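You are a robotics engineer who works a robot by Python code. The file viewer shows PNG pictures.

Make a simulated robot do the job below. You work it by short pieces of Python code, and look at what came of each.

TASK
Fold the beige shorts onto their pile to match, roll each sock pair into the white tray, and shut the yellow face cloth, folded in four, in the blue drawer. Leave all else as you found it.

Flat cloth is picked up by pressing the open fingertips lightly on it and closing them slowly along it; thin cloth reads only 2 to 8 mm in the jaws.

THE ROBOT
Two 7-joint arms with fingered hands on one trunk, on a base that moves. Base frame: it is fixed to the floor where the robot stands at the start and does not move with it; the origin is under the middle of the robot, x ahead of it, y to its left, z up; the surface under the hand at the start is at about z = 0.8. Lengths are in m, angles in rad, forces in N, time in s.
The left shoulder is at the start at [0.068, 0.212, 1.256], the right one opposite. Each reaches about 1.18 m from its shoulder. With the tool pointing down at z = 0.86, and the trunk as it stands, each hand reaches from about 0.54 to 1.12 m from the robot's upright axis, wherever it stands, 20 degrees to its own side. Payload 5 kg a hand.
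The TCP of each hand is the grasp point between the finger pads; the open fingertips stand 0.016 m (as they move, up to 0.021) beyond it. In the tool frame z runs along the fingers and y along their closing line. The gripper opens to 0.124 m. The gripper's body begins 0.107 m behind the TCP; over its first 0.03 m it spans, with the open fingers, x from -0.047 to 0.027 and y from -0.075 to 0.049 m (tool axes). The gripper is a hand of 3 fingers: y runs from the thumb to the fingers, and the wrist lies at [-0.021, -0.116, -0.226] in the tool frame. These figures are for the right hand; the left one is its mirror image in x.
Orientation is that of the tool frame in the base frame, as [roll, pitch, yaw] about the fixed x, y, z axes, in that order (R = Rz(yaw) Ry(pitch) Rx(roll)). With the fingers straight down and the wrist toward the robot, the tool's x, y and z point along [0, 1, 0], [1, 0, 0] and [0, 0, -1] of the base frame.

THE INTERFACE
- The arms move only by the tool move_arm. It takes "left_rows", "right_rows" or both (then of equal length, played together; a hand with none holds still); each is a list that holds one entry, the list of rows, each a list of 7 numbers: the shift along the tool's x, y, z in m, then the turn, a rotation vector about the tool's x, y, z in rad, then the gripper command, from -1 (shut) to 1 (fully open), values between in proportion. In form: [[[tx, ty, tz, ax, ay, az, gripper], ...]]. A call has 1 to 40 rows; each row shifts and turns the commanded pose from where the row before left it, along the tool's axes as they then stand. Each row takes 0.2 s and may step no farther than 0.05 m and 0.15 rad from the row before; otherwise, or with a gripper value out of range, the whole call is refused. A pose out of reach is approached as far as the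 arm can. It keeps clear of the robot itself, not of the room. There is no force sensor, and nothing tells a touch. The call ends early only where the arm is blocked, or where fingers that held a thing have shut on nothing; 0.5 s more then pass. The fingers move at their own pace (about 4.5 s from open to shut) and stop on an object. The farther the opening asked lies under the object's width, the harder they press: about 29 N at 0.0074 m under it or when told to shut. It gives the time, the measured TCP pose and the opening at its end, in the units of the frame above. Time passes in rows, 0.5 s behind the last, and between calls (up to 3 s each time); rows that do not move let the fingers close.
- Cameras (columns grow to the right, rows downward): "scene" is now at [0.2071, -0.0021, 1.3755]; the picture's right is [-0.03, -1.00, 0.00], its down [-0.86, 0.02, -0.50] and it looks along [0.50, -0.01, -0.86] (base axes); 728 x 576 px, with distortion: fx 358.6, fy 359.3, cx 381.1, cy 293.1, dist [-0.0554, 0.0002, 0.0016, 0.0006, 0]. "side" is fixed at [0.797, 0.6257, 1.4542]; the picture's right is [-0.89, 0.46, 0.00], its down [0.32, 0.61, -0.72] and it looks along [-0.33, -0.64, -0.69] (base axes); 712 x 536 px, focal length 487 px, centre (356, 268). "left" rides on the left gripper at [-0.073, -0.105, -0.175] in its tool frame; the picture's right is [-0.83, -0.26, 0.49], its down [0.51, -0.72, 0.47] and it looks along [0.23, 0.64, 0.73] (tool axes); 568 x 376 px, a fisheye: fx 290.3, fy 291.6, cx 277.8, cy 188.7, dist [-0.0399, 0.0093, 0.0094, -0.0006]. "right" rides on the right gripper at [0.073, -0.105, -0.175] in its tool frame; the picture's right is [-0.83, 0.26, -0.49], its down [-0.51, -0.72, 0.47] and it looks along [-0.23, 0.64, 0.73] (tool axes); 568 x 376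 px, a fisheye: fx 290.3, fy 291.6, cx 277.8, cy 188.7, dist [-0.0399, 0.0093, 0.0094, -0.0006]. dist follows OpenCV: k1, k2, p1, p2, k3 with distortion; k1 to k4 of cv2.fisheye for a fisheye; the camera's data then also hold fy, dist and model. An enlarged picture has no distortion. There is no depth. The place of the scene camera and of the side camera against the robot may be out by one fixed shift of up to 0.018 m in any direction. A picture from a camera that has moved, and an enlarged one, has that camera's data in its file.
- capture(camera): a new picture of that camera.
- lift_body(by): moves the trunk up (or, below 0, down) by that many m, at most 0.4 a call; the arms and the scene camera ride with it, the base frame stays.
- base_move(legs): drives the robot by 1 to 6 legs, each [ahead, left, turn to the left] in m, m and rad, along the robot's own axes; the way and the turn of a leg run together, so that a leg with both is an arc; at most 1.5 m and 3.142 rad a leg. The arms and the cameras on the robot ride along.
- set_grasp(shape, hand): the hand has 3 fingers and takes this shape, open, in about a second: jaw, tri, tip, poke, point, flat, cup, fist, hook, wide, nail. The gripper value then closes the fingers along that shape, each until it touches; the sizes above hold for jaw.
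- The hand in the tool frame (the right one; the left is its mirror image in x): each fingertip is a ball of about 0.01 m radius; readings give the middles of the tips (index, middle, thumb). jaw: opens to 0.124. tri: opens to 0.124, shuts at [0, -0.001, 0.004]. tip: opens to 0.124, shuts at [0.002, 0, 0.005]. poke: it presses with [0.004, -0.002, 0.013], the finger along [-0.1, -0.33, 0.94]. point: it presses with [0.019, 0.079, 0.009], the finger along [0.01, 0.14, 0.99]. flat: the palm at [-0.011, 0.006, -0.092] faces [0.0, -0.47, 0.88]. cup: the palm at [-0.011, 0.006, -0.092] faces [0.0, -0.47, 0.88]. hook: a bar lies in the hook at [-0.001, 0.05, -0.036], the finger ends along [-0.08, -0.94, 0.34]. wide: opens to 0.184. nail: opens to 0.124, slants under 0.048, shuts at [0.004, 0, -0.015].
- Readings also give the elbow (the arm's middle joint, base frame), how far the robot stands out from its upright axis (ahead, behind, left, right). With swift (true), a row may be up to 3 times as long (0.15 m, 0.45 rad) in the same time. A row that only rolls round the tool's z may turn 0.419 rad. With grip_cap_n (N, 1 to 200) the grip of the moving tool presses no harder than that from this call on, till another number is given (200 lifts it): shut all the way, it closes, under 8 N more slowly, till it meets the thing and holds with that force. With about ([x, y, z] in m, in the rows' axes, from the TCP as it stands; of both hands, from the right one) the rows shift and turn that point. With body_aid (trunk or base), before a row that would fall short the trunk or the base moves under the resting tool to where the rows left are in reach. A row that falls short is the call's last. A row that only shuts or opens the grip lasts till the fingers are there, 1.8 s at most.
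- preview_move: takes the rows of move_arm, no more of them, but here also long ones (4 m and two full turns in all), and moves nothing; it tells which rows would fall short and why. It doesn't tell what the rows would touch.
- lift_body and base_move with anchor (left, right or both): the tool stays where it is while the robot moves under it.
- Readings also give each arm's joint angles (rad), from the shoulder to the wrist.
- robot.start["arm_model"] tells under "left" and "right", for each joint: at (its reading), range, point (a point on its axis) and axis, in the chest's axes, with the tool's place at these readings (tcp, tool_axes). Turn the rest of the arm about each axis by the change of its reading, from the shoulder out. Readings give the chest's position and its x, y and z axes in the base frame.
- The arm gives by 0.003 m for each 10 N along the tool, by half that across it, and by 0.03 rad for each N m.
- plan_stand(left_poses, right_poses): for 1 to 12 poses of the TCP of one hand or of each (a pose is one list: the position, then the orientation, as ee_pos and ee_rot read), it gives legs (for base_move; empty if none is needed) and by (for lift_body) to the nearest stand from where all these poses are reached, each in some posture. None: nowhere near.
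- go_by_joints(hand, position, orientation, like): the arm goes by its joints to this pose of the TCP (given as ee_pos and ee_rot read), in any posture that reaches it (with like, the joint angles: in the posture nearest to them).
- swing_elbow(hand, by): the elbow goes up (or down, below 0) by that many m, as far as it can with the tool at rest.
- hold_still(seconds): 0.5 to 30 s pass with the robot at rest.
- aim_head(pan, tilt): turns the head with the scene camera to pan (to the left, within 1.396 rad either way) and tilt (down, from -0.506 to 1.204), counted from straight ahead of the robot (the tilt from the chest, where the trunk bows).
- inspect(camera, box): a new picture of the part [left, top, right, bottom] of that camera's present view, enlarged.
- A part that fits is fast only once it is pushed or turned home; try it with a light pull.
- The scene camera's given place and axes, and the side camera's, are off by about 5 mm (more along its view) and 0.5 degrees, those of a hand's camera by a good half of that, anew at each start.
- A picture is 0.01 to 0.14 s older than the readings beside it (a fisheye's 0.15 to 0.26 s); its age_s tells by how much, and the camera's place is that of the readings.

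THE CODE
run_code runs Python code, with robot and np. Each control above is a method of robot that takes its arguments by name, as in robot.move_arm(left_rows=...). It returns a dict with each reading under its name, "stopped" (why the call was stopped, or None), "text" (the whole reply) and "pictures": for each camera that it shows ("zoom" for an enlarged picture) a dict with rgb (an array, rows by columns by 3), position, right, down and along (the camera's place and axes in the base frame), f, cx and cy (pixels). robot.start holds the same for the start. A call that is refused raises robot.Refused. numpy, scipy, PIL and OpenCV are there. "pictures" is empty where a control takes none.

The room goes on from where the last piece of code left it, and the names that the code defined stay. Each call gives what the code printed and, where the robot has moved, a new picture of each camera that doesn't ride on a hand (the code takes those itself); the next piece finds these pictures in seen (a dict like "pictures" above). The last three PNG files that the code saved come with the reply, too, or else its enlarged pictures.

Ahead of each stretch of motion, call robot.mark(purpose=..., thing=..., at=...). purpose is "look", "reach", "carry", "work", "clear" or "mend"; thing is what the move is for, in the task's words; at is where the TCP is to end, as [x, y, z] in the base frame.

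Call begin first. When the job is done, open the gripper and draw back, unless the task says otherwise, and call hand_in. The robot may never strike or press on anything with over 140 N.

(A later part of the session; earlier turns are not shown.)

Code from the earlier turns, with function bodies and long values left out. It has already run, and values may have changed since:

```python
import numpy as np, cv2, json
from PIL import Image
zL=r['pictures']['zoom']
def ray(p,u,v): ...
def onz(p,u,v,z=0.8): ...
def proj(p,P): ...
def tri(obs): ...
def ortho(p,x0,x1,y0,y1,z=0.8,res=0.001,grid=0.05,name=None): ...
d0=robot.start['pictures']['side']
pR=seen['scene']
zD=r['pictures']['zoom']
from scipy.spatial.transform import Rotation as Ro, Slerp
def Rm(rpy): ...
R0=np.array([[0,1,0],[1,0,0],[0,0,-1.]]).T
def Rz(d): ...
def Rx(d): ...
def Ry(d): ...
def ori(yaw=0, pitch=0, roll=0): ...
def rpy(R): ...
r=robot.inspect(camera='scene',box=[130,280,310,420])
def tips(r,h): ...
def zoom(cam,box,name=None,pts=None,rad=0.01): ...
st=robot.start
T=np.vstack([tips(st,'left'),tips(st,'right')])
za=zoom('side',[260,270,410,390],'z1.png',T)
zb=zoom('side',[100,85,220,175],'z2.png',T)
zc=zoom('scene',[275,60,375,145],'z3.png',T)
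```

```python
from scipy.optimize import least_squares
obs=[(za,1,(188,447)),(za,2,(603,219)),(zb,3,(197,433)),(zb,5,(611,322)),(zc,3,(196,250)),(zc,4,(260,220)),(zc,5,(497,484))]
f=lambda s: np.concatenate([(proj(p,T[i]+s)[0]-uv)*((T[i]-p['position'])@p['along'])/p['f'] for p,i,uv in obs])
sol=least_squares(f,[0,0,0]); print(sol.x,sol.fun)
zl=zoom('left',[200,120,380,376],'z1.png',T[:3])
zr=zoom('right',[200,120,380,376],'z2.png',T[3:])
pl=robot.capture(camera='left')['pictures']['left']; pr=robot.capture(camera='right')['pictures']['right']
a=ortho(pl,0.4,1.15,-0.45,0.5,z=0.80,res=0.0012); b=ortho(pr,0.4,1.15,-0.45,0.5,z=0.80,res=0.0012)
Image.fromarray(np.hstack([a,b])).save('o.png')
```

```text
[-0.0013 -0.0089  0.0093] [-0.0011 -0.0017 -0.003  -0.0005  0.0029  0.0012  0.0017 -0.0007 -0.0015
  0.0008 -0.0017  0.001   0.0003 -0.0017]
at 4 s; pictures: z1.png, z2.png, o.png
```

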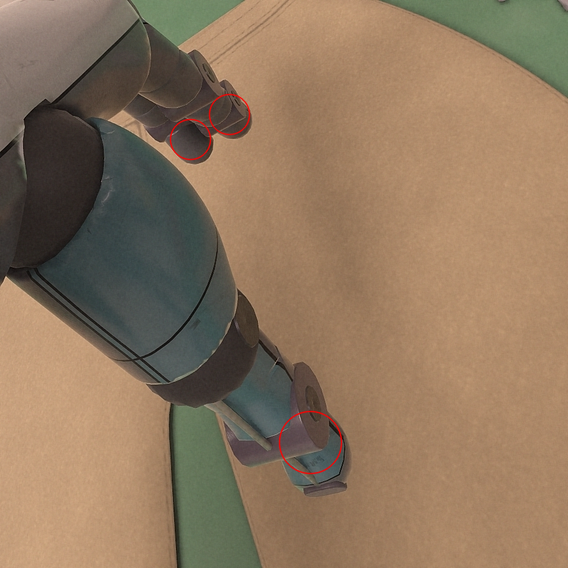

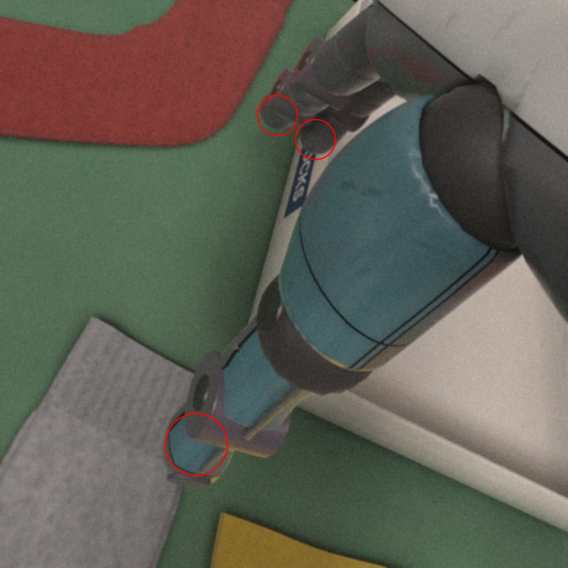

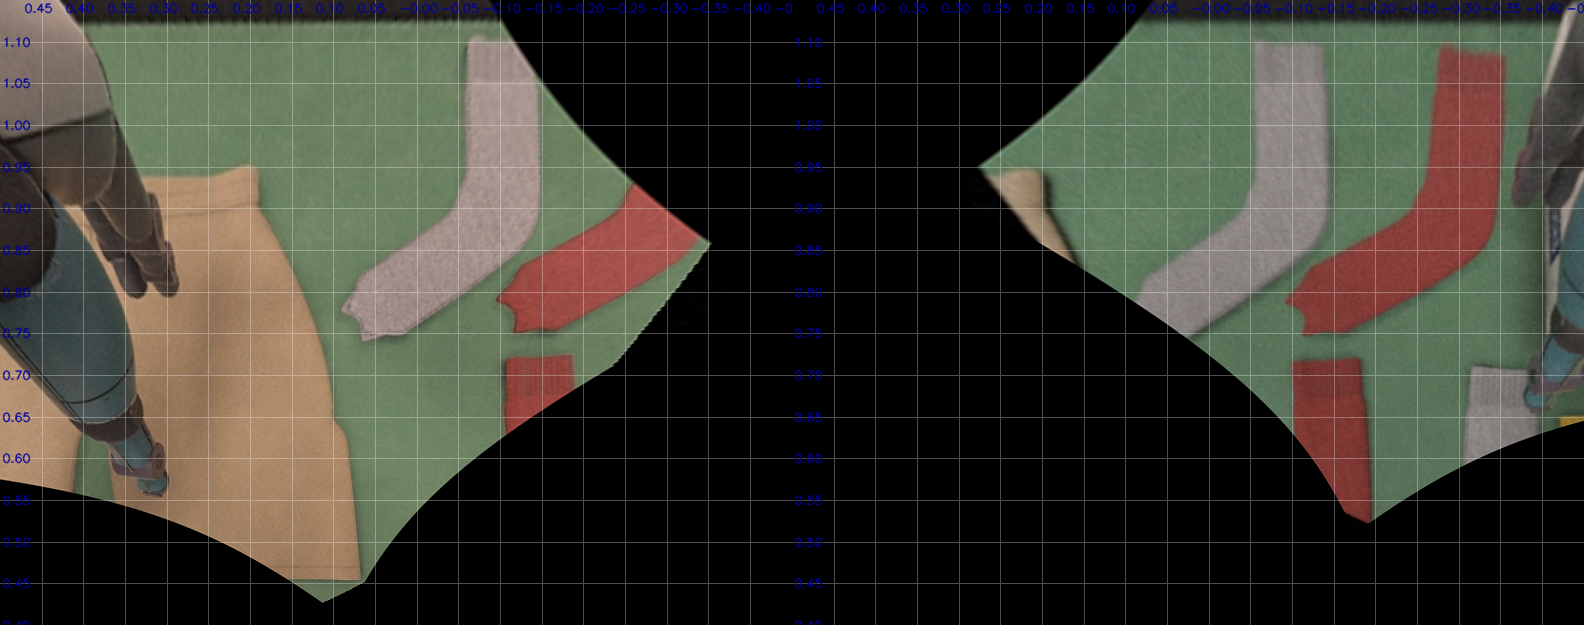

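```python
SH=np.array([0.001,0.011,-0.009])
def fix(p):
    q=dict(p); q['position']=np.array(p['position'])+SH; return q
def cap(cam):
    p=robot.capture(camera=cam)['pictures'][cam]
    return fix(p) if cam in('scene','side') else p
def zoom(cam,box,name=None,pts=None,rad=0.01):
    p=robot.inspect(camera=cam,box=[int(b) for b in box])['pictures']['zoom']
    if cam in('scene','side'): p=fix(p)
    im=p['rgb'].copy()
    if pts is not None:
        for P,(u,v) in zip(np.atleast_2d(pts),proj(p,pts)):
            dz=(P-p['position'])@p['along']
            cv2.circle(im,(int(u),int(v)),int(max(2,rad*p['f']/dz)),(255,0,0),1,cv2.LINE_AA)
    if name: Image.fromarray(im).save(name)
    return p
def zoomat(cam,P,half=0.1,name=None,pts=None,rad=0.01):
    p=cap(cam); P=np.array(P,float); u,v=proj(p,P)[0]; H,W=p['rgb'].shape[:2]
    h=half*p['f']/np.linalg.norm(P-p['position']); hw=h*W/H
    l=np.clip(u-hw,0,max(0,W-2*hw)); t=np.clip(v-h,0,max(0,H-2*h))
    return zoom(cam,[l,t,min(W,l+2*hw),min(H,t+2*h)],name,pts,rad)
ims=[];Z={}
for c in ['left','right','scene','side']:
    Z[c]=zoomat(c,[0.755,-0.12,0.8],0.08)
    ims.append(ortho(Z[c],0.69,0.83,-0.2,-0.06,z=0.802,res=0.0004,grid=0.02))
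Image.fromarray(np.hstack(ims)).save('o.png')

AM=robot.start['arm_model']
def fk(h,q):
    m=AM[h]; R=np.eye(3); t=np.zeros(3); P=[];A=[]
    for i in range(7):
        a=np.array(m['axis'][i]);a=a/np.linalg.norm(a); p=np.array(m['point'][i])
        P.append(R@p+t);A.append(R@a)
        Ri=Ro.from_rotvec(a*(q[i]-m['at'][i])).as_matrix()
        t=t+R@(p-Ri@p); R=R@Ri
    return R@np.array(m['tcp'])+t, R@np.array(m['tool_axes']).T, np.array(P), np.array(A)
for h in('left','right'):
    p,R,P,A=fk(h,AM[h]['at']); print(np.linalg.norm(np.diff(P,axis=0),axis=1), (P-p)@R)
    C=np.array(st['chest axes']).T; print(P@C.T+st['chest position'], C@p+st['chest position'])
```

```text
[0.0838 0.1436 0.3368 0.1459 0.3003 0.055 ] [[-0.1366 -0.5587 -0.3293]
 [-0.0528 -0.5585 -0.3292]
 [ 0.0346 -0.525  -0.2203]
 [ 0.2326 -0.4118  0.0275]
 [ 0.174  -0.2976 -0.0418]
 [ 0.0214 -0.1157 -0.2255]
 [ 0.0213 -0.0827 -0.1816]]
[[0.0682 0.1277 1.2557]
 [0.0682 0.2115 1.2557]
 [0.1016 0.2991 1.1469]
 [0.2143 0.4977 0.8994]
 [0.3287 0.4393 0.9686]
 [0.5109 0.2869 1.1524]
 [0.544  0.287  1.1085]] [0.6268 0.2661 0.9268]
[0.0837 0.1436 0.3368 0.1458 0.3003 0.055 ] [[ 0.2156 -0.6576 -0.3245]
 [ 0.1319 -0.6576 -0.3244]
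 [ 0.0807 -0.6037 -0.2016]
 [-0.0411 -0.4456  0.0698]
 [-0.0434 -0.3232 -0.0094]
 [-0.0213 -0.1159 -0.2255]
 [-0.0214 -0.0828 -0.1816]]
[[ 0.0682 -0.1282  1.2557]
 [ 0.0682 -0.2119  1.2557]
 [ 0.1215 -0.2632  1.1326]
 [ 0.2782 -0.3852  0.8606]
 [ 0.4011 -0.3875  0.9392]
 [ 0.6094 -0.3653  1.1543]
 [ 0.6423 -0.3654  1.1102]] [ 0.7242 -0.3442  0.9282]
at 4 s; pictures: o.png
```

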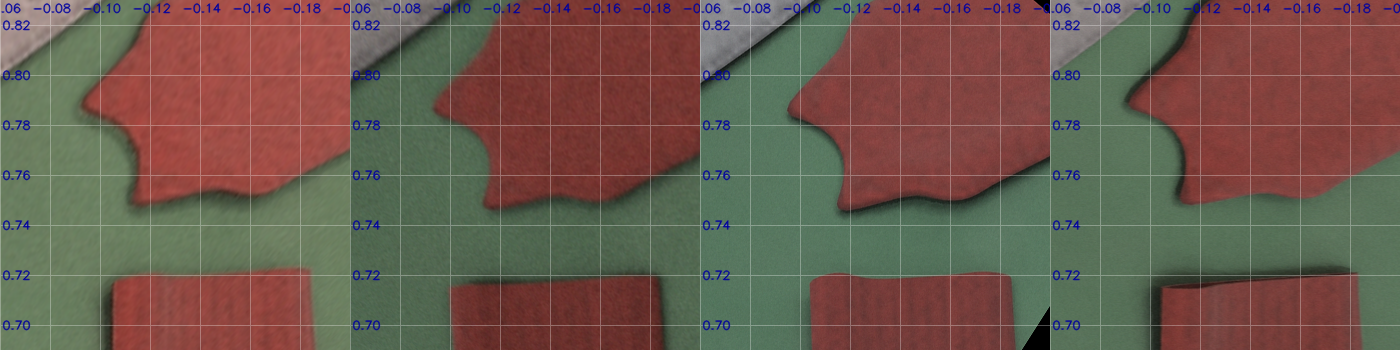

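```python
robot.mark(purpose="reach", thing="beige shorts", at=[0.627,0.266,1.03])
r=robot.lift_body(by=0.10)
print(r['text'])
r=robot.aim_head(pan=0.0,tilt=1.1)
last=r
```

```text
t: 5.4
left_ee_pos: [0.6265, 0.2662, 1.0241]
left_ee_rot: [-3.14, 0.002, 1.574]
left_finger_gap: 0.124
left_shape: jaw
left_fingertips: [[-0.0089, 0.071, 0.0035], [0.0154, 0.0725, 0.005], [-0.0001, -0.0719, 0.0022]]
left_joint angles: [0.559, 0.635, -0.26, 2.122, 0.508, -1.635, 0.511]
left_elbow: [0.193, 0.4879, 1.0147]
right_ee_pos: [0.7235, -0.3437, 1.0255]
right_ee_rot: [-3.134, 0.0, 1.569]
right_finger_gap: 0.1236
right_shape: jaw
right_fingertips: [[0.008, 0.0709, 0.0042], [-0.0154, 0.071, 0.0048], [-0.0002, -0.0728, 0.0022]]
right_joint angles: [0.663, 0.456, -0.058, 1.82, 0.438, -1.614, 0.161]
right_elbow: [0.248, -0.4201, 1.0012]
trunk travel left (down, up): [-0.549, 0.015]
robot x, y, heading: [-0.001, 0.0007, -0.005]
stands out: [0.82, 0.26, 0.58, 0.5]
chest position: [-0.0023, 0.0, 1.3693]
chest axes: [[0.9835, -0.0001, -0.1811], [0.0001, 1.0, 0.0], [0.1811, 0.0, 0.9835]]
head pan, tilt: [-0.7, 1.098]
at 7 s; pictures: scene, side
```

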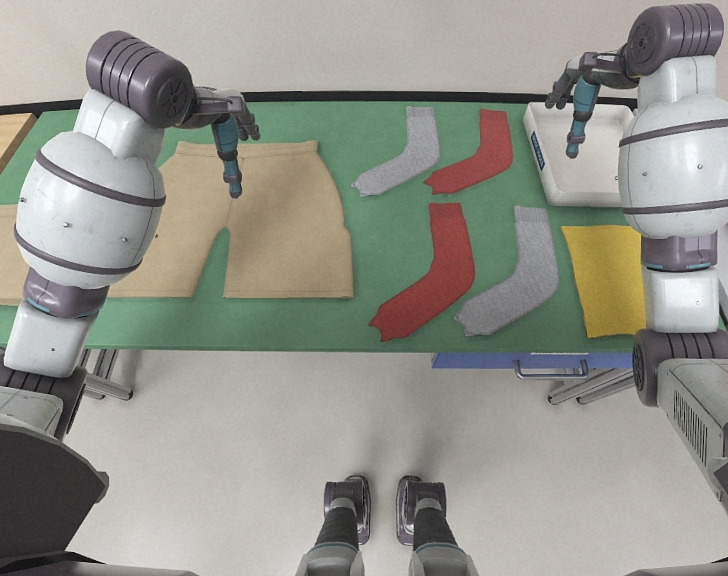

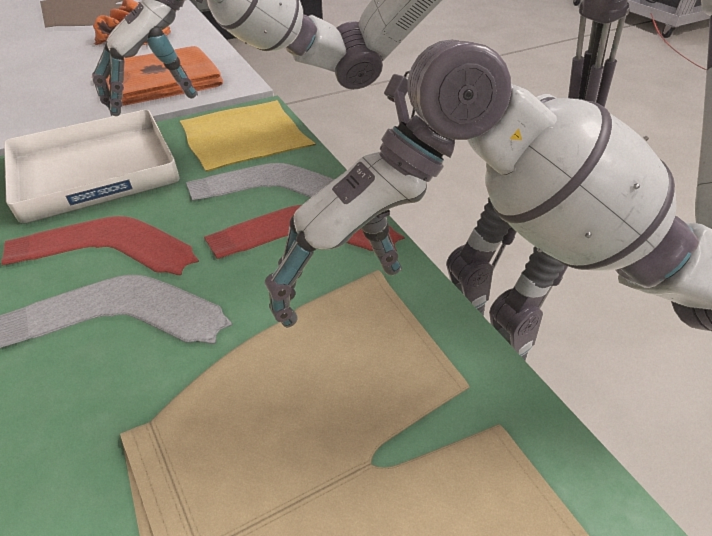

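```python
cur={}
def sync(r,hands=('left','right')):
    for h in hands:
        g=cur[h][2] if h in cur else 1.0
        cur[h]=[np.array(r[h+'_ee_pos'],float),Rm(r[h+'_ee_rot']),g]
sync(last)
def G(gap): return float(np.clip(2*gap/0.124-1,-1,1))
def seg(a,b,n,ease=True):
    s=np.arange(1,n+1)/n
    if ease: s=0.5*s+0.5*(3*s*s-2*s**3)
    rv=Ro.from_matrix(a[1].T@b[1]).as_rotvec()
    return [[a[0]+(np.array(b[0])-a[0])*t, a[1]@Ro.from_rotvec(rv*t).as_matrix(), b[2]] for t in s]
def nrows(a,b,v=0.04,w=0.115):
    d=np.linalg.norm(np.array(b[0])-a[0]); an=np.linalg.norm(Ro.from_matrix(a[1].T@b[1]).as_rotvec())
    return max(1,int(np.ceil(max(d/v*1.25,an/w*1.0))))
def torows(a,poses):
    rows=[];p,R=a[0],a[1]
    for q in poses:
        rows.append([float(x) for x in R.T@(np.array(q[0])-p)]+[float(x) for x in Ro.from_matrix(R.T@q[1]).as_rotvec()]+[float(q[2])])
        p,R=np.array(q[0]),q[1]
    return rows
def report(r,hands=('left','right')):
    print('t',r['t'],'stopped',r['stopped'],'base',r['robot x, y, heading'],'chest',r['chest position'])
    for h in hands:
        p=np.array(r[h+'_ee_pos']); e=Ro.from_matrix(Rm(r[h+'_ee_rot'])@cur[h][1].T).as_rotvec()
        print(h,'pos',p,'err mm',np.round((p-cur[h][0])*1e3,1),'rot',np.round(e,3),'gap',r[h+'_finger_gap'],'tipz',tips(r,h)[:,2],'elbow',r[h+'_elbow'],'q',r[h+'_joint angles'])
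def play(L=None,Rr=None,quiet=False,**kw):
    global last
    P={h:list(x) for h,x in(('left',L),('right',Rr)) if x}
    n=max(len(x) for x in P.values())
    for h in P: P[h]+= [P[h][-1]]*(n-len(P[h]))
    for i in range(0,n,40):
        args={h+'_rows':[torows(cur[h],P[h][i:i+40])] for h in P}
        r=robot.move_arm(**args,**kw); last=r
        for h in P:
            q=P[h][min(i+40,n)-1]; cur[h]=[np.array(q[0],float),q[1],q[2]]
        if r['stopped']:
            report(r,P.keys()); print(r['text']); sync(r,P.keys()); return r
    if not quiet: report(r,P.keys())
    return r
def path(h,keys,v=0.04,w=0.115,start=None):
    a=start or cur[h]; out=[]
    for k in keys:
        b=[np.array(k[0],float),k[1] if k[1] is not None else a[1],k[2] if k[2] is not None else a[2]]
        n=k[3] if len(k)>3 else nrows(a,b,v,w)
        out+=seg(a,b,n); a=b
    return out
def basepose(r=None): return np.array((r or last)['robot x, y, heading'],float)
def prev(L=None,Rr=None,stand=None,lift=0,show=True):
    # preview absolute key poses as if the robot stood at `stand`
    b=basepose(); args={}
    for h,keys in(('left',L),('right',Rr)):
        if not keys: continue
        ps=[]
        for k in keys:
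            p=np.array(k[0],float);R=k[1]
            if stand is not None:
                Q=Rz(np.degrees(b[2]-stand[2])); p=Q@(p-[stand[0],stand[1],0])+[b[0],b[1],-lift]; R=Q@R
            ps.append([p,R,k[2] if len(k)>2 and k[2] is not None else cur[h][2]])
        args[h+'_rows']=[torows(cur[h],ps)]
    try: t=robot.preview_move(**args)['text']
    except robot.Refused as e: t='REFUSED '+str(e)
    t='\n'.join(l for l in t.split('\n') if 'fingertips at' not in l)
    if show: print(t)
    return t
def foldkeys(y0,y1,x,yaw,tilt,n=6,hs=0.85):
    yc=(y0+y1)/2; rr=(y0-y1)/2; out=[([x,y0,0.86],ori(yaw),0),([x,y0,0.815],ori(yaw),0)]
    for t in np.linspace(0,1,n+1)[1:]:
        out.append(([x,yc+rr*np.cos(np.pi*t),0.82+hs*rr*np.sin(np.pi*t)],Rx(tilt*t)@ori(yaw),0))
    return out
for stand in [(0.1,0.1,0.7),(0.1,0.2,0.6),(0.1,0.25,0.45),(0.1,0.38,0.3),(0.12,0.38,0.0)]:
    print(stand)
    prev(foldkeys(0.665,0.11,0.49,-90,30),foldkeys(0.55,0.225,0.905,90,30),stand)
```

```text
(0.1, 0.1, 0.7)
every row is in reach
(0.1, 0.2, 0.6)
every row is in reach
(0.1, 0.25, 0.45)
every row is in reach
(0.1, 0.38, 0.3)
left hand would fall short: row 7, 8 (row 7: the arm would meet the other arm; short by 0.085 m and 0.07 rad; the last pose is in reach with the trunk moved by -0.25 m; with body_aid the robot looks for a place from which the rows are in reach)
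(0.12, 0.38, 0.0)
left hand would fall short: row 8 (row 8: the arm would meet the other arm; short by 0.063 m and 0.052 rad; another posture of the arm reaches the last pose; with body_aid the robot looks for a place from which the rows are in reach)
at 7 s; pictures: scene, side
```

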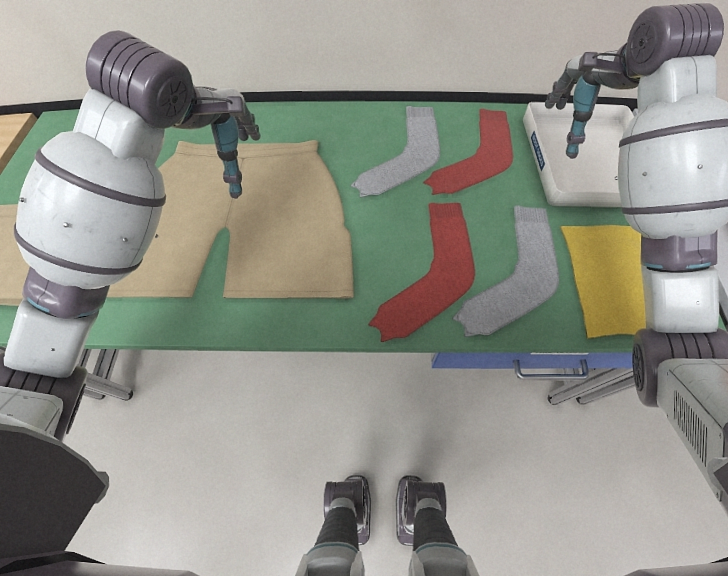

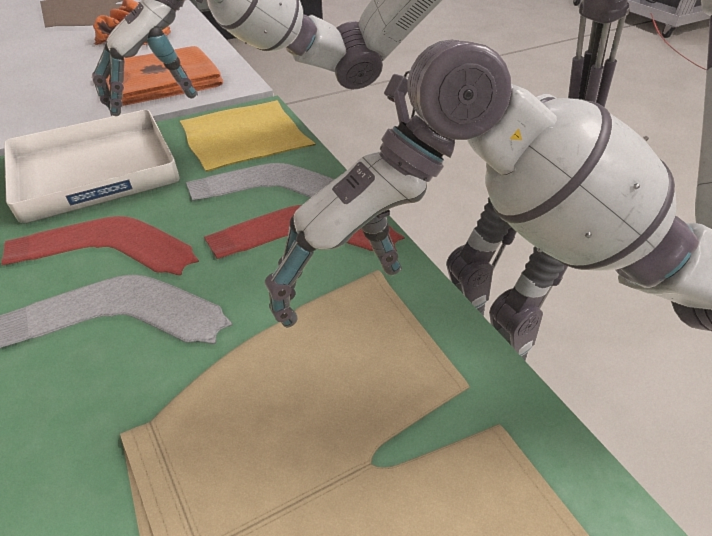

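```python
s1=cap('scene')
zs=zoom('scene',[0,110,380,330])
ortho(zs,0.33,1.03,0.0,1.12,z=0.802,res=0.001,name='o.png')
zd1=zoom('scene',[420,320,660,420],'z1.png')
for stand in [(0.08,0.15,0.6),(0.06,0.17,0.6),(0.06,0.12,0.7),(0.08,0.2,0.5)]:
  for tilt in (30,45,55):
    print(stand,tilt)
    prev(foldkeys(0.675,0.09,0.485,-90,tilt),foldkeys(0.565,0.20,0.91,90,tilt),stand)
```

```text
(0.08, 0.15, 0.6) 30
every row is in reach
(0.08, 0.15, 0.6) 45
left hand would fall short: row 8 (row 8: the arm would meet the other arm; short by 0.02 m and 0.017 rad; the last pose is in reach with the trunk moved by -0.2 m; with body_aid the robot looks for a place from which the rows are in reach)
(0.08, 0.15, 0.6) 55
left hand would fall short: row 8 (row 8: the arm would meet the other arm; short by 0.071 m and 0.087 rad; the last pose is in reach with the trunk moved by -0.2 m; with body_aid the robot looks for a place from which the rows are in reach)
(0.06, 0.17, 0.6) 30
every row is in reach
(0.06, 0.17, 0.6) 45
left hand would fall short: row 8 (row 8: the arm would meet the other arm; short by 0.036 m and 0.035 rad; the last pose is in reach with the trunk moved by -0.25 m; with body_aid the robot looks for a place from which the rows are in reach)
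(0.06, 0.17, 0.6) 55
right hand would fall short: row 8 (row 8: the arm would meet the other arm; short by 0.008 m and 0.017 rad; another posture of the arm reaches the last pose; with body_aid the robot looks for a place from which the rows are in reach)
(0.06, 0.12, 0.7) 30
every row is in reach
(0.06, 0.12, 0.7) 45
left hand would fall short: row 8 (row 8: the arm would meet the other arm; short by 0.019 m and 0.017 rad; the last pose is in reach with the trunk moved by -0.2 m; with body_aid the robot looks for a place from which the rows are in reach)
(0.06, 0.12, 0.7) 55
left hand would fall short: row 8 (row 8: the arm would meet the other arm; short by 0.069 m and 0.087 rad; no clear posture reaches the last pose from here; it does with the base -0.071 m ahead and -0.071 to the left and the trunk moved by -0.15; it does with the tool turned by [0.14, -0.401, -0.297] rad about the base axes; with body_aid the robot looks for a place from which the rows are in reach)
(0.08, 0.2, 0.5) 30
every row is in reach
(0.08, 0.2, 0.5) 45
left hand would fall short: row 8 (row 8: the arm would meet the other arm; short by 0.061 m and 0.052 rad; the last pose is in reach with the trunk moved by -0.2 m; with body_aid the robot looks for a place from which the rows are in reach)
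(0.08, 0.2, 0.5) 55
left hand would fall short: row 8 (row 8: the arm would meet the other arm; short by 0.023 m and 0.035 rad; no clear posture reaches the last pose from here; it does with the base -0.071 m ahead and -0.071 to the left and the trunk moved by -0.15; it does with the tool turned by [-0.419, 0.0, -0.297] rad about the base axes; with body_aid the robot looks for a place from which the rows are in reach)
right hand would fall short: row 8 (row 8: the arm would meet the other arm; short by 0.01 m and 0.017 rad; another posture of the arm reaches the last pose; with body_aid the robot looks for a place from which the rows are in reach)
at 7 s; pictures: scene, side, o.png, z1.png
```

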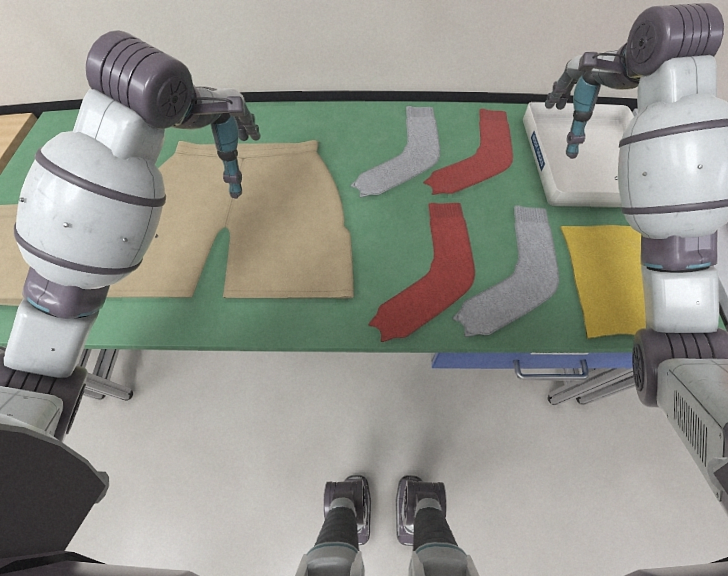

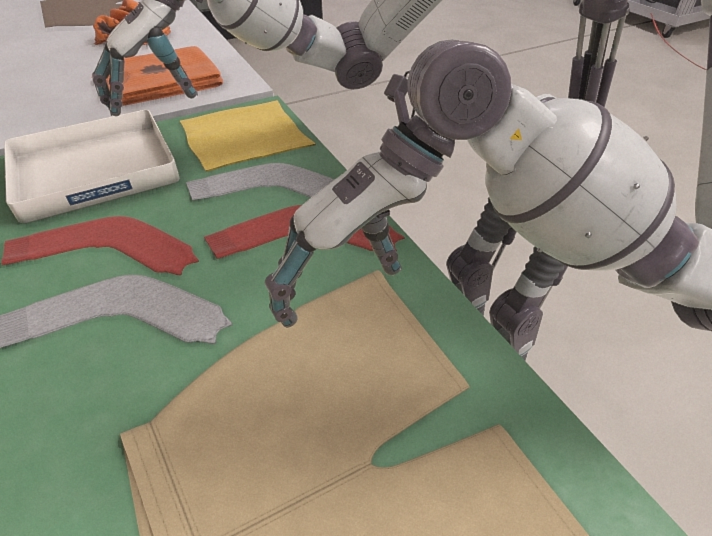

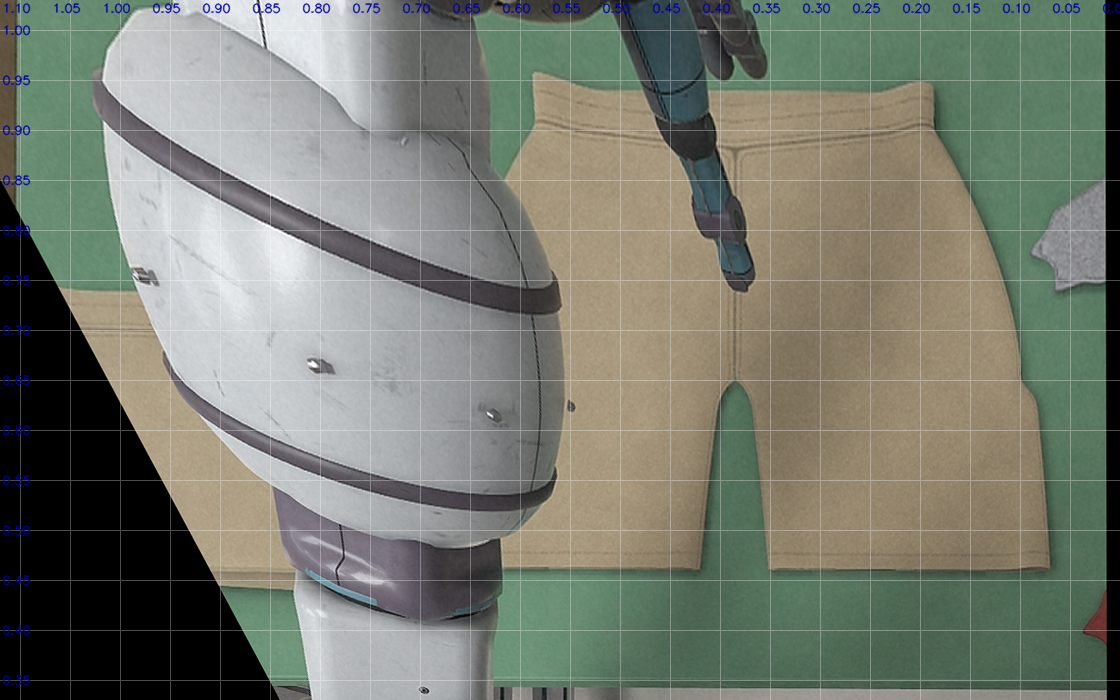

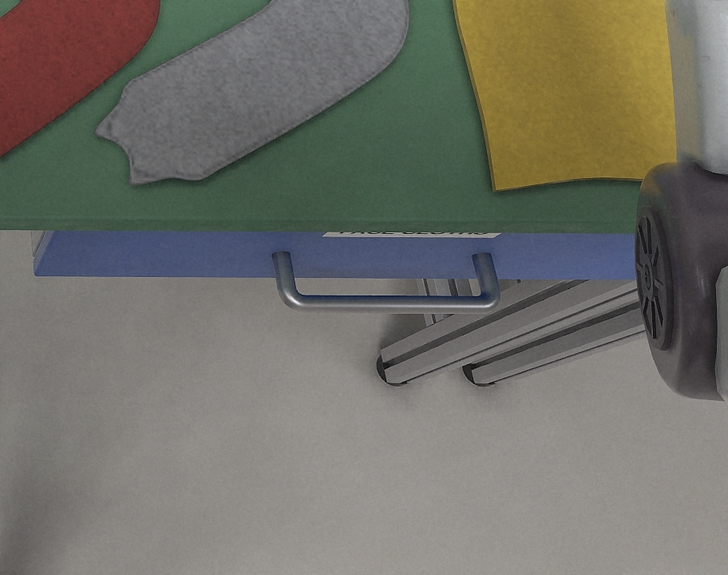

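```python
def goto(x,y,th,**kw):
    global last
    b=basepose(); d=Rz(-np.degrees(b[2]))[:2,:2]@np.array([x-b[0],y-b[1]]); t=th-b[2]
    if abs(t)>1e-3:
        V=np.array([[np.sin(t),-(1-np.cos(t))],[1-np.cos(t),np.sin(t)]])/t; d=np.linalg.solve(V,d)
    last=robot.base_move(legs=[[float(d[0]),float(d[1]),float(t)]],**kw); sync(last); report(last); return last
robot.mark(purpose="reach", thing="beige shorts", at=[0.485,0.66,1.02])
r=goto(0.08,0.15,0.6)
s2=cap('scene')
ortho(s2,0.33,1.15,-0.1,1.12,z=0.802,res=0.0011,name='o.png')
```

```text
t 9.6 stopped None base [0.0761, 0.1483, 0.605] chest [0.0765, 0.1478, 1.3694]
left pos [0.4415 0.7261 1.0268] err mm [0. 0. 0.] rot [0. 0. 0.] gap 0.124 tipz [1.0234 1.0219 1.0245] elbow [-0.0398, 0.6621, 1.0159] q [0.56, 0.635, -0.258, 2.122, 0.508, -1.637, 0.511]
right pos [0.8697 0.2803 1.0279] err mm [0. 0. 0.] rot [0. 0. 0.] gap 0.124 tipz [1.0233 1.0227 1.0261] elbow [0.5229, -0.0531, 1.002] q [0.665, 0.456, -0.058, 1.82, 0.438, -1.614, 0.161]
at 10 s; pictures: scene, side, o.png
```

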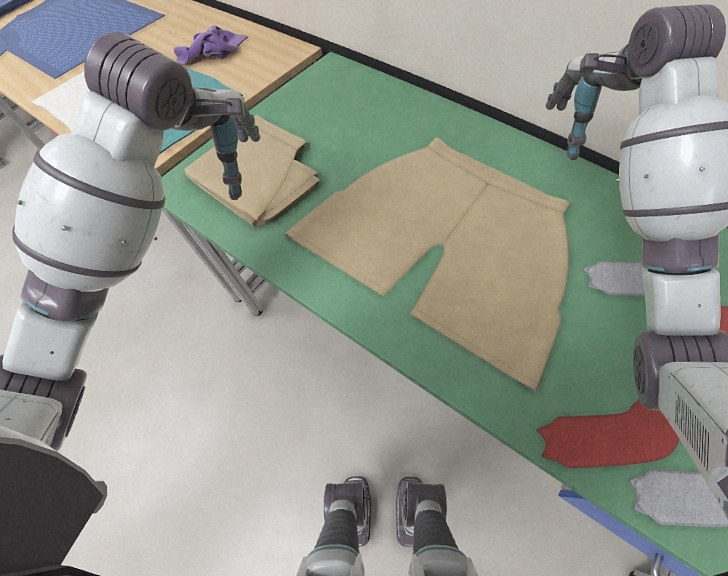

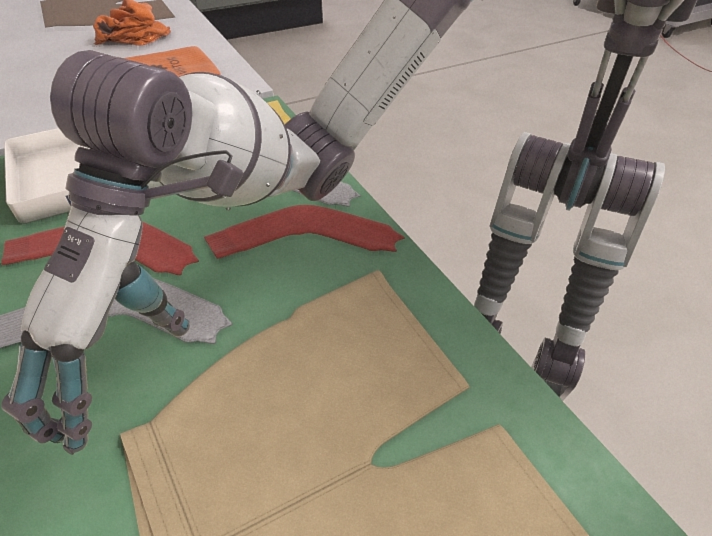

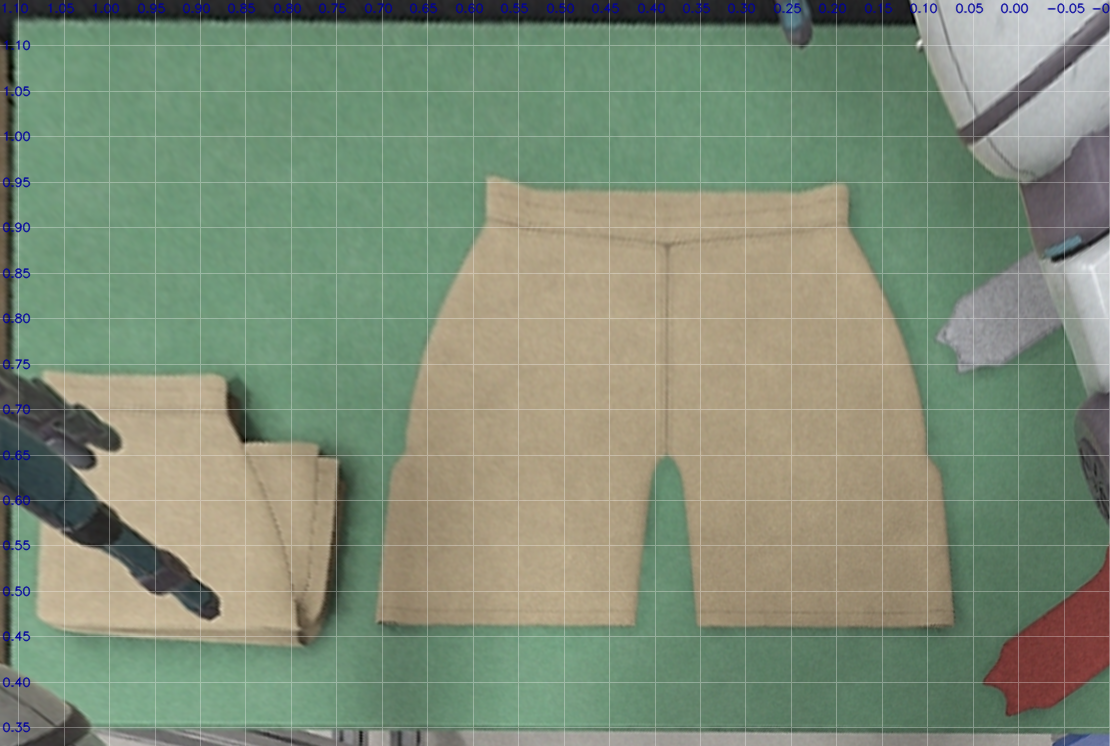

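```python
zp=zoom('scene',[180,105,330,230],'z1.png')
pl=cap('left'); Image.fromarray(pl['rgb']).resize((1136,752),Image.LANCZOS).save('left.png')
a=ortho(zp,0.40,0.78,0.68,1.1,z=0.83,res=0.0007); b=ortho(fix(zL),0.40,0.78,0.68,1.1,z=0.83,res=0.0007); c=ortho(pl,0.40,0.78,0.68,1.1,z=0.83,res=0.0007)
Image.fromarray(np.hstack([a,b,c])).save('o.png')
```

```text
at 10 s; pictures: z1.png, left.png, o.png
```

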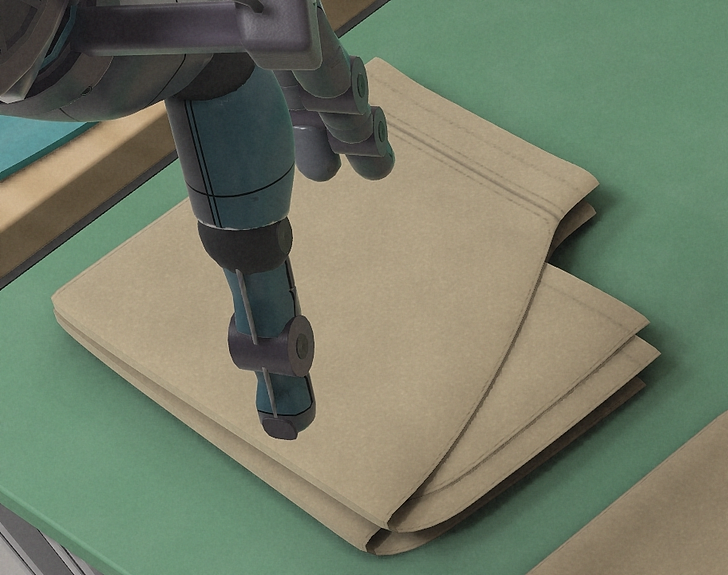

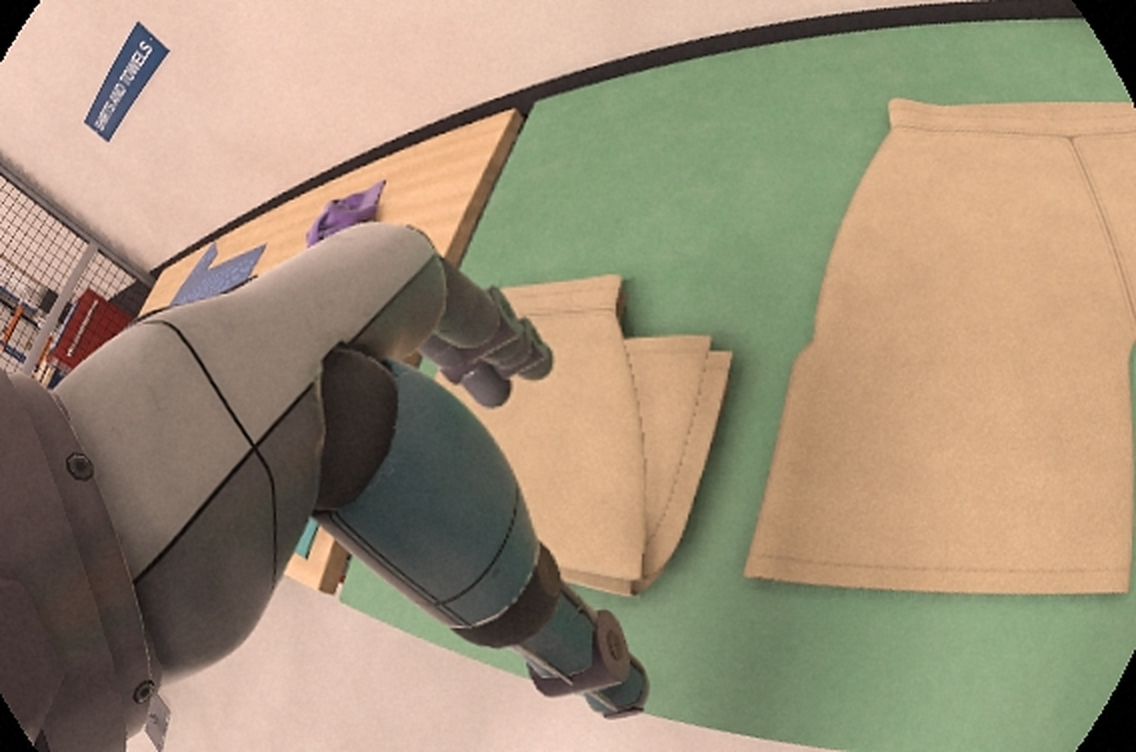

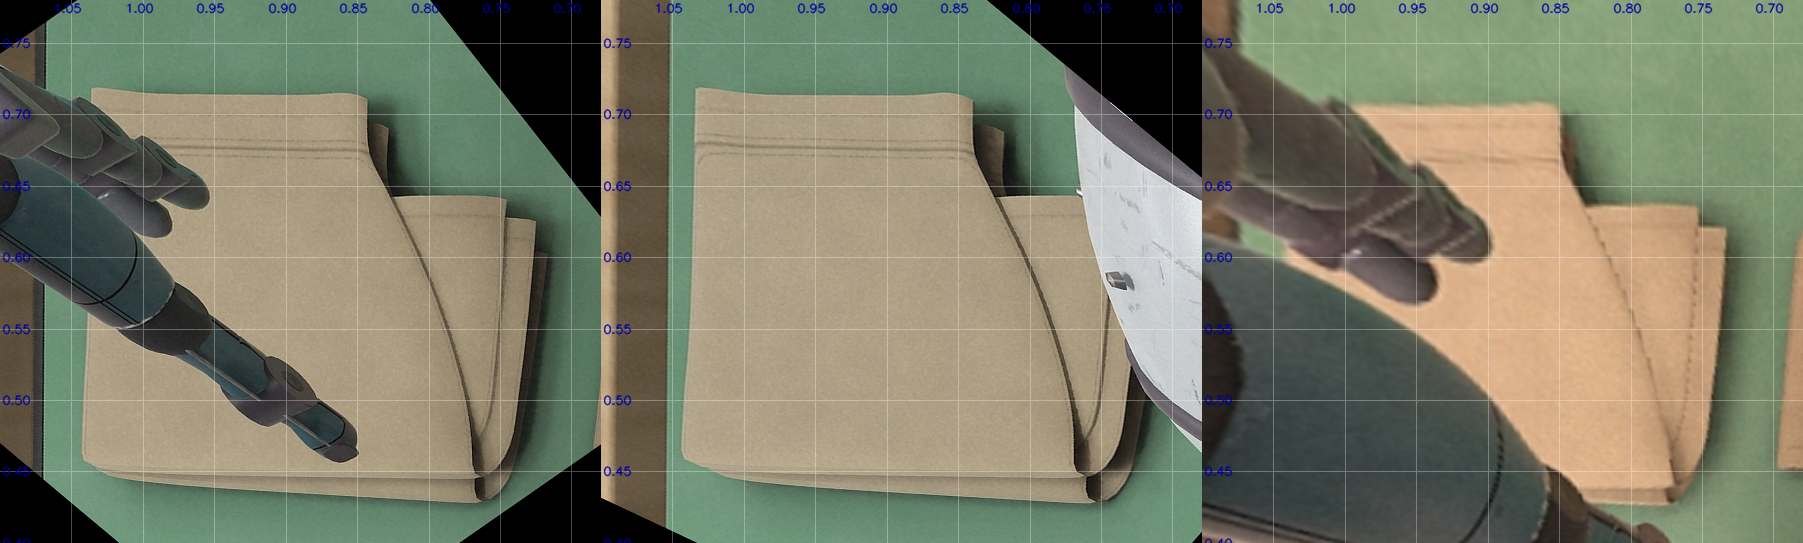

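```python
robot.mark(purpose="reach", thing="beige shorts", at=[0.485,0.661,0.82])
g=G(0.042)
L=path('left',[([0.485,0.661,0.832],ori(-90),g,21)])
Rr=path('right',[([0.905,0.544,0.832],ori(90),g,21)])
print(prev(L,Rr,show=False))
r=play(L,Rr)
print(r['left_fingertips'],r['right_fingertips'])
def handpics(name='h.png',hs=('left','right'),half=0.09):
    ims=[]
    for h in hs:
        p=zoomat(h,np.array(last[h+'_ee_pos']),half); ims.append(cv2.resize(p['rgb'],(int(p['rgb'].shape[1]*560/p['rgb'].shape[0]),560)))
    Image.fromarray(np.hstack(ims)).save(name)
handpics()
```

```text
every row is in reach
t 14.2 stopped None base [0.0761, 0.1483, 0.605] chest [0.0769, 0.1483, 1.3693]
left pos [0.4842 0.661  0.8314] err mm [-0.8  0.  -0.6] rot [-0.006 -0.001 -0.007] gap 0.0396 tipz [0.8262 0.8269 0.8268] elbow [0.073, 0.6822, 1.0518] q [0.846, 0.545, -0.698, 1.361, 1.44, -1.724, -1.665]
right pos [0.9053 0.5439 0.831 ] err mm [ 0.3 -0.1 -1. ] rot [ 0.004 -0.002  0.002] gap 0.042 tipz [0.8259 0.8251 0.826 ] elbow [0.577, 0.16, 1.1049] q [1.098, 0.159, -0.337, 0.661, 0.901, -1.15, -1.016]
[[-0.0081, 0.0301, 0.0054], [0.0156, 0.0308, 0.0047], [0.0001, -0.0311, 0.0044]] [[0.0082, 0.0312, 0.0052], [-0.0157, 0.0307, 0.006], [0.0003, -0.0324, 0.0049]]
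at 14 s; pictures: scene, side, h.png
```

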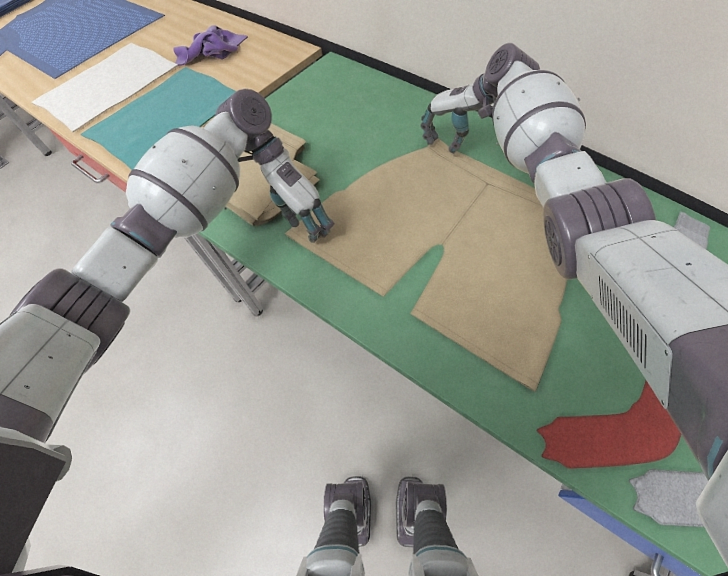

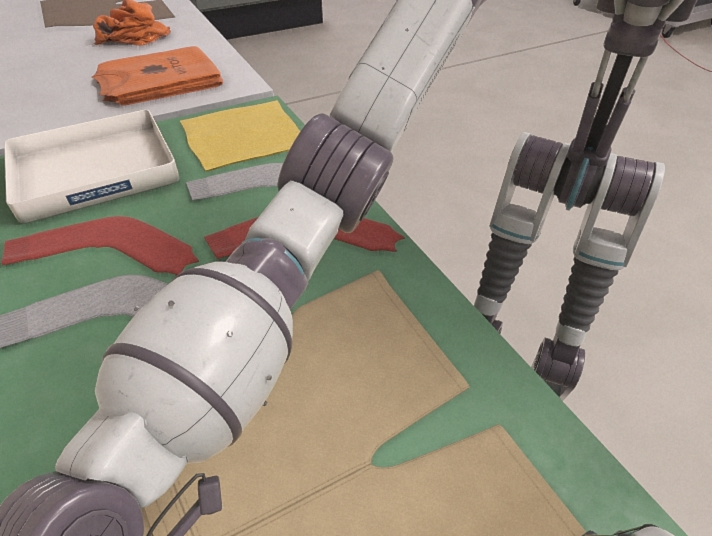

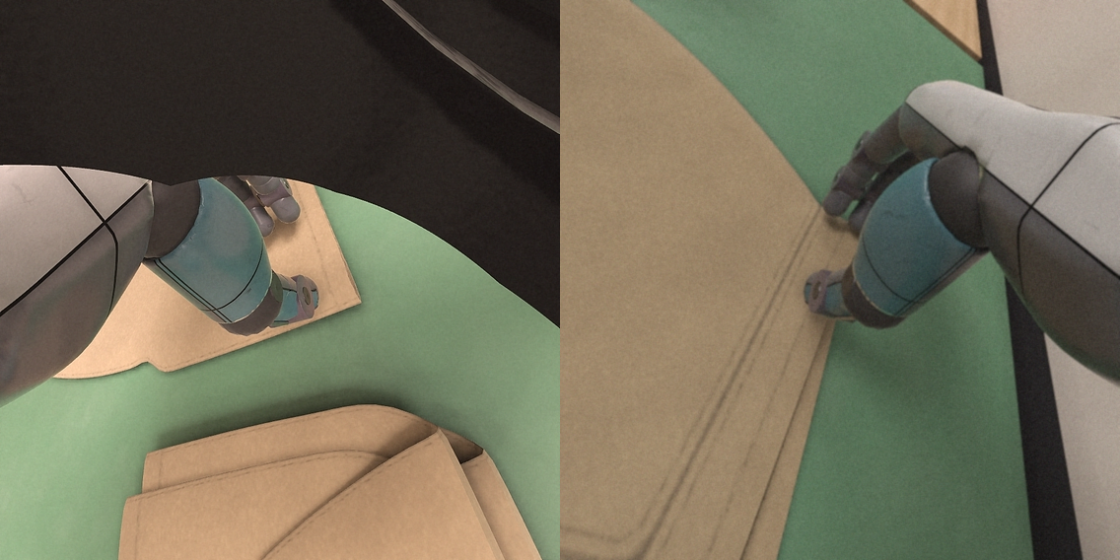

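```python
def dz(h,d,n,g=None): return path(h,[(cur[h][0]+[0,0,d],None,g,n)])
r=play(dz('left',-0.017,4),dz('right',-0.016,4))
print(r['left_fingertips'],r['right_fingertips'])
handpics(half=0.06)
```

```text
t 15.5 stopped None base [0.0761, 0.1483, 0.605] chest [0.0758, 0.1475, 1.3697]
left pos [0.4851 0.6606 0.8177] err mm [ 0.1 -0.4  2.7] rot [-0.004 -0.003 -0.005] gap 0.0404 tipz [0.8124 0.8128 0.8132] elbow [0.0748, 0.678, 1.0489] q [0.841, 0.536, -0.703, 1.337, 1.429, -1.709, -1.686]
right pos [0.9051 0.5438 0.816 ] err mm [ 0.1 -0.2  0. ] rot [ 0.004 -0.003  0.001] gap 0.042 tipz [0.8109 0.8102 0.811 ] elbow [0.5751, 0.165, 1.1082] q [1.105, 0.148, -0.332, 0.606, 0.906, -1.121, -1.052]
[[-0.0081, 0.0301, 0.0054], [0.0159, 0.0297, 0.0051], [0.0001, -0.0311, 0.0044]] [[0.0082, 0.0312, 0.0052], [-0.0157, 0.0307, 0.006], [0.0003, -0.0324, 0.0049]]
at 15 s; pictures: scene, side, h.png
```

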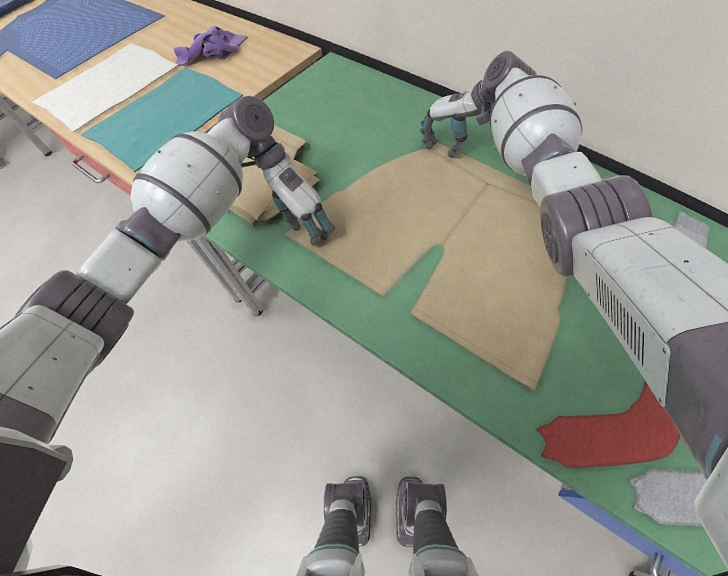

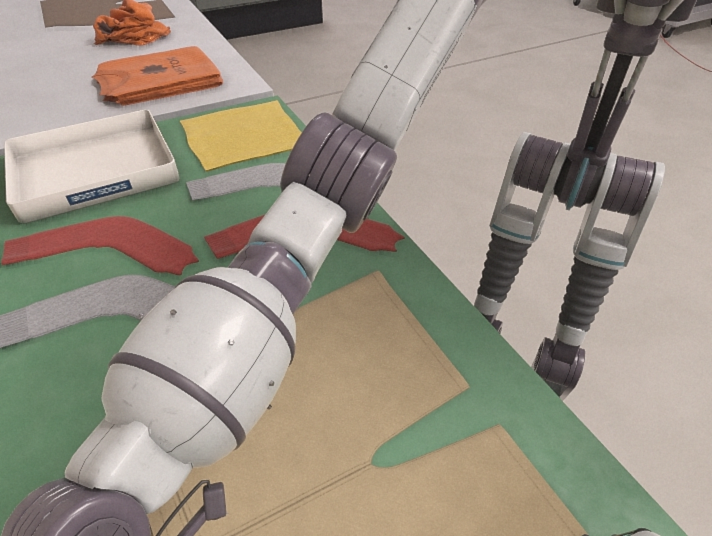

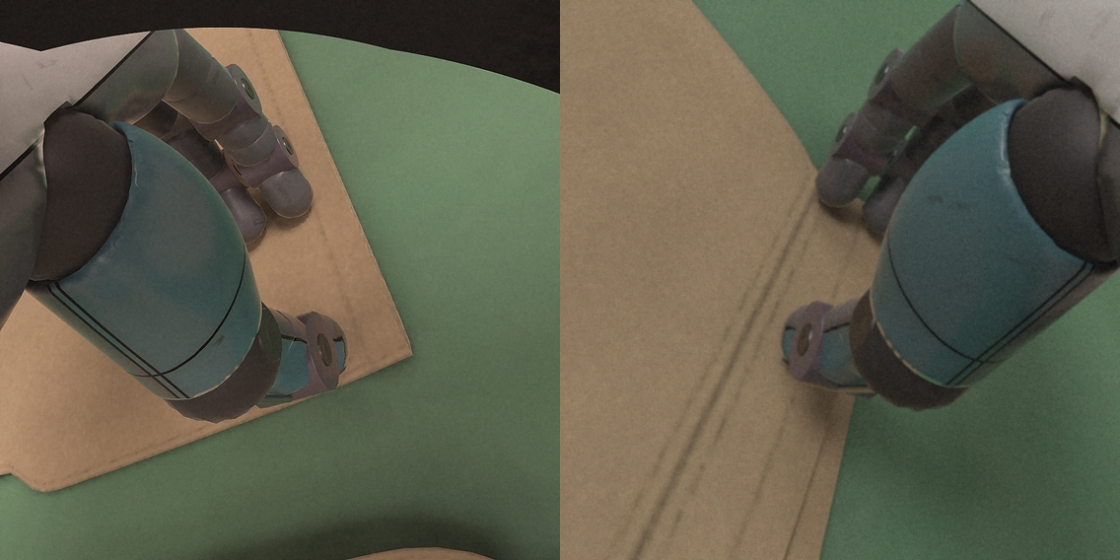

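```python
r=play(dz('left',0.0005,1),dz('right',-0.0025,1))
def closeposes(h,gaps=(0.034,0.026,0.018,0.010,0,0)): return [[cur[h][0].copy(),cur[h][1],G(x)] for x in gaps]
r=play(closeposes('left'),closeposes('right'))
print(r['left_fingertips'],r['right_fingertips'])
handpics(half=0.06)
```

```text
t 16.4 stopped None base [0.0761, 0.1483, 0.605] chest [0.0756, 0.1475, 1.3696]
left pos [0.4849 0.6608 0.8176] err mm [-0.1 -0.2  2.1] rot [-0.    -0.004 -0.003] gap 0.0436 tipz [0.8135 0.8131 0.8132] elbow [0.075, 0.678, 1.0479] q [0.841, 0.536, -0.705, 1.339, 1.426, -1.707, -1.684]
right pos [0.905  0.5438 0.8153] err mm [ 0.  -0.2  1.8] rot [ 0.002 -0.003  0.001] gap 0.0424 tipz [0.8101 0.8094 0.8103] elbow [0.5761, 0.167, 1.109] q [1.108, 0.147, -0.333, 0.599, 0.904, -1.119, -1.054]
t 18.5 stopped None base [0.0762, 0.1483, 0.605] chest [0.0762, 0.1476, 1.3696]
left pos [0.4852 0.6601 0.8169] err mm [ 0.2 -0.9  1.4] rot [-0.006 -0.002 -0.005] gap 0.0092 tipz [0.8138 0.8146 0.8168] elbow [0.075, 0.678, 1.0479] q [0.841, 0.534, -0.705, 1.335, 1.429, -1.709, -1.686]
right pos [0.9055 0.5438 0.8149] err mm [ 0.5 -0.2  1.4] rot [ 0.004 -0.002  0.001] gap 0.0124 tipz [0.8111 0.8122 0.8151] elbow [0.5761, 0.167, 1.109] q [1.11, 0.147, -0.332, 0.597, 0.906, -1.117, -1.056]
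[[-0.0089, 0.0132, 0.0032], [0.015, 0.0103, 0.0024], [-0.002, -0.0048, 0.0001]] [[0.0086, 0.0155, 0.0038], [-0.015, 0.0132, 0.0028], [0.0024, -0.0065, -0.0002]]
at 18 s; pictures: scene, side, h.png
```

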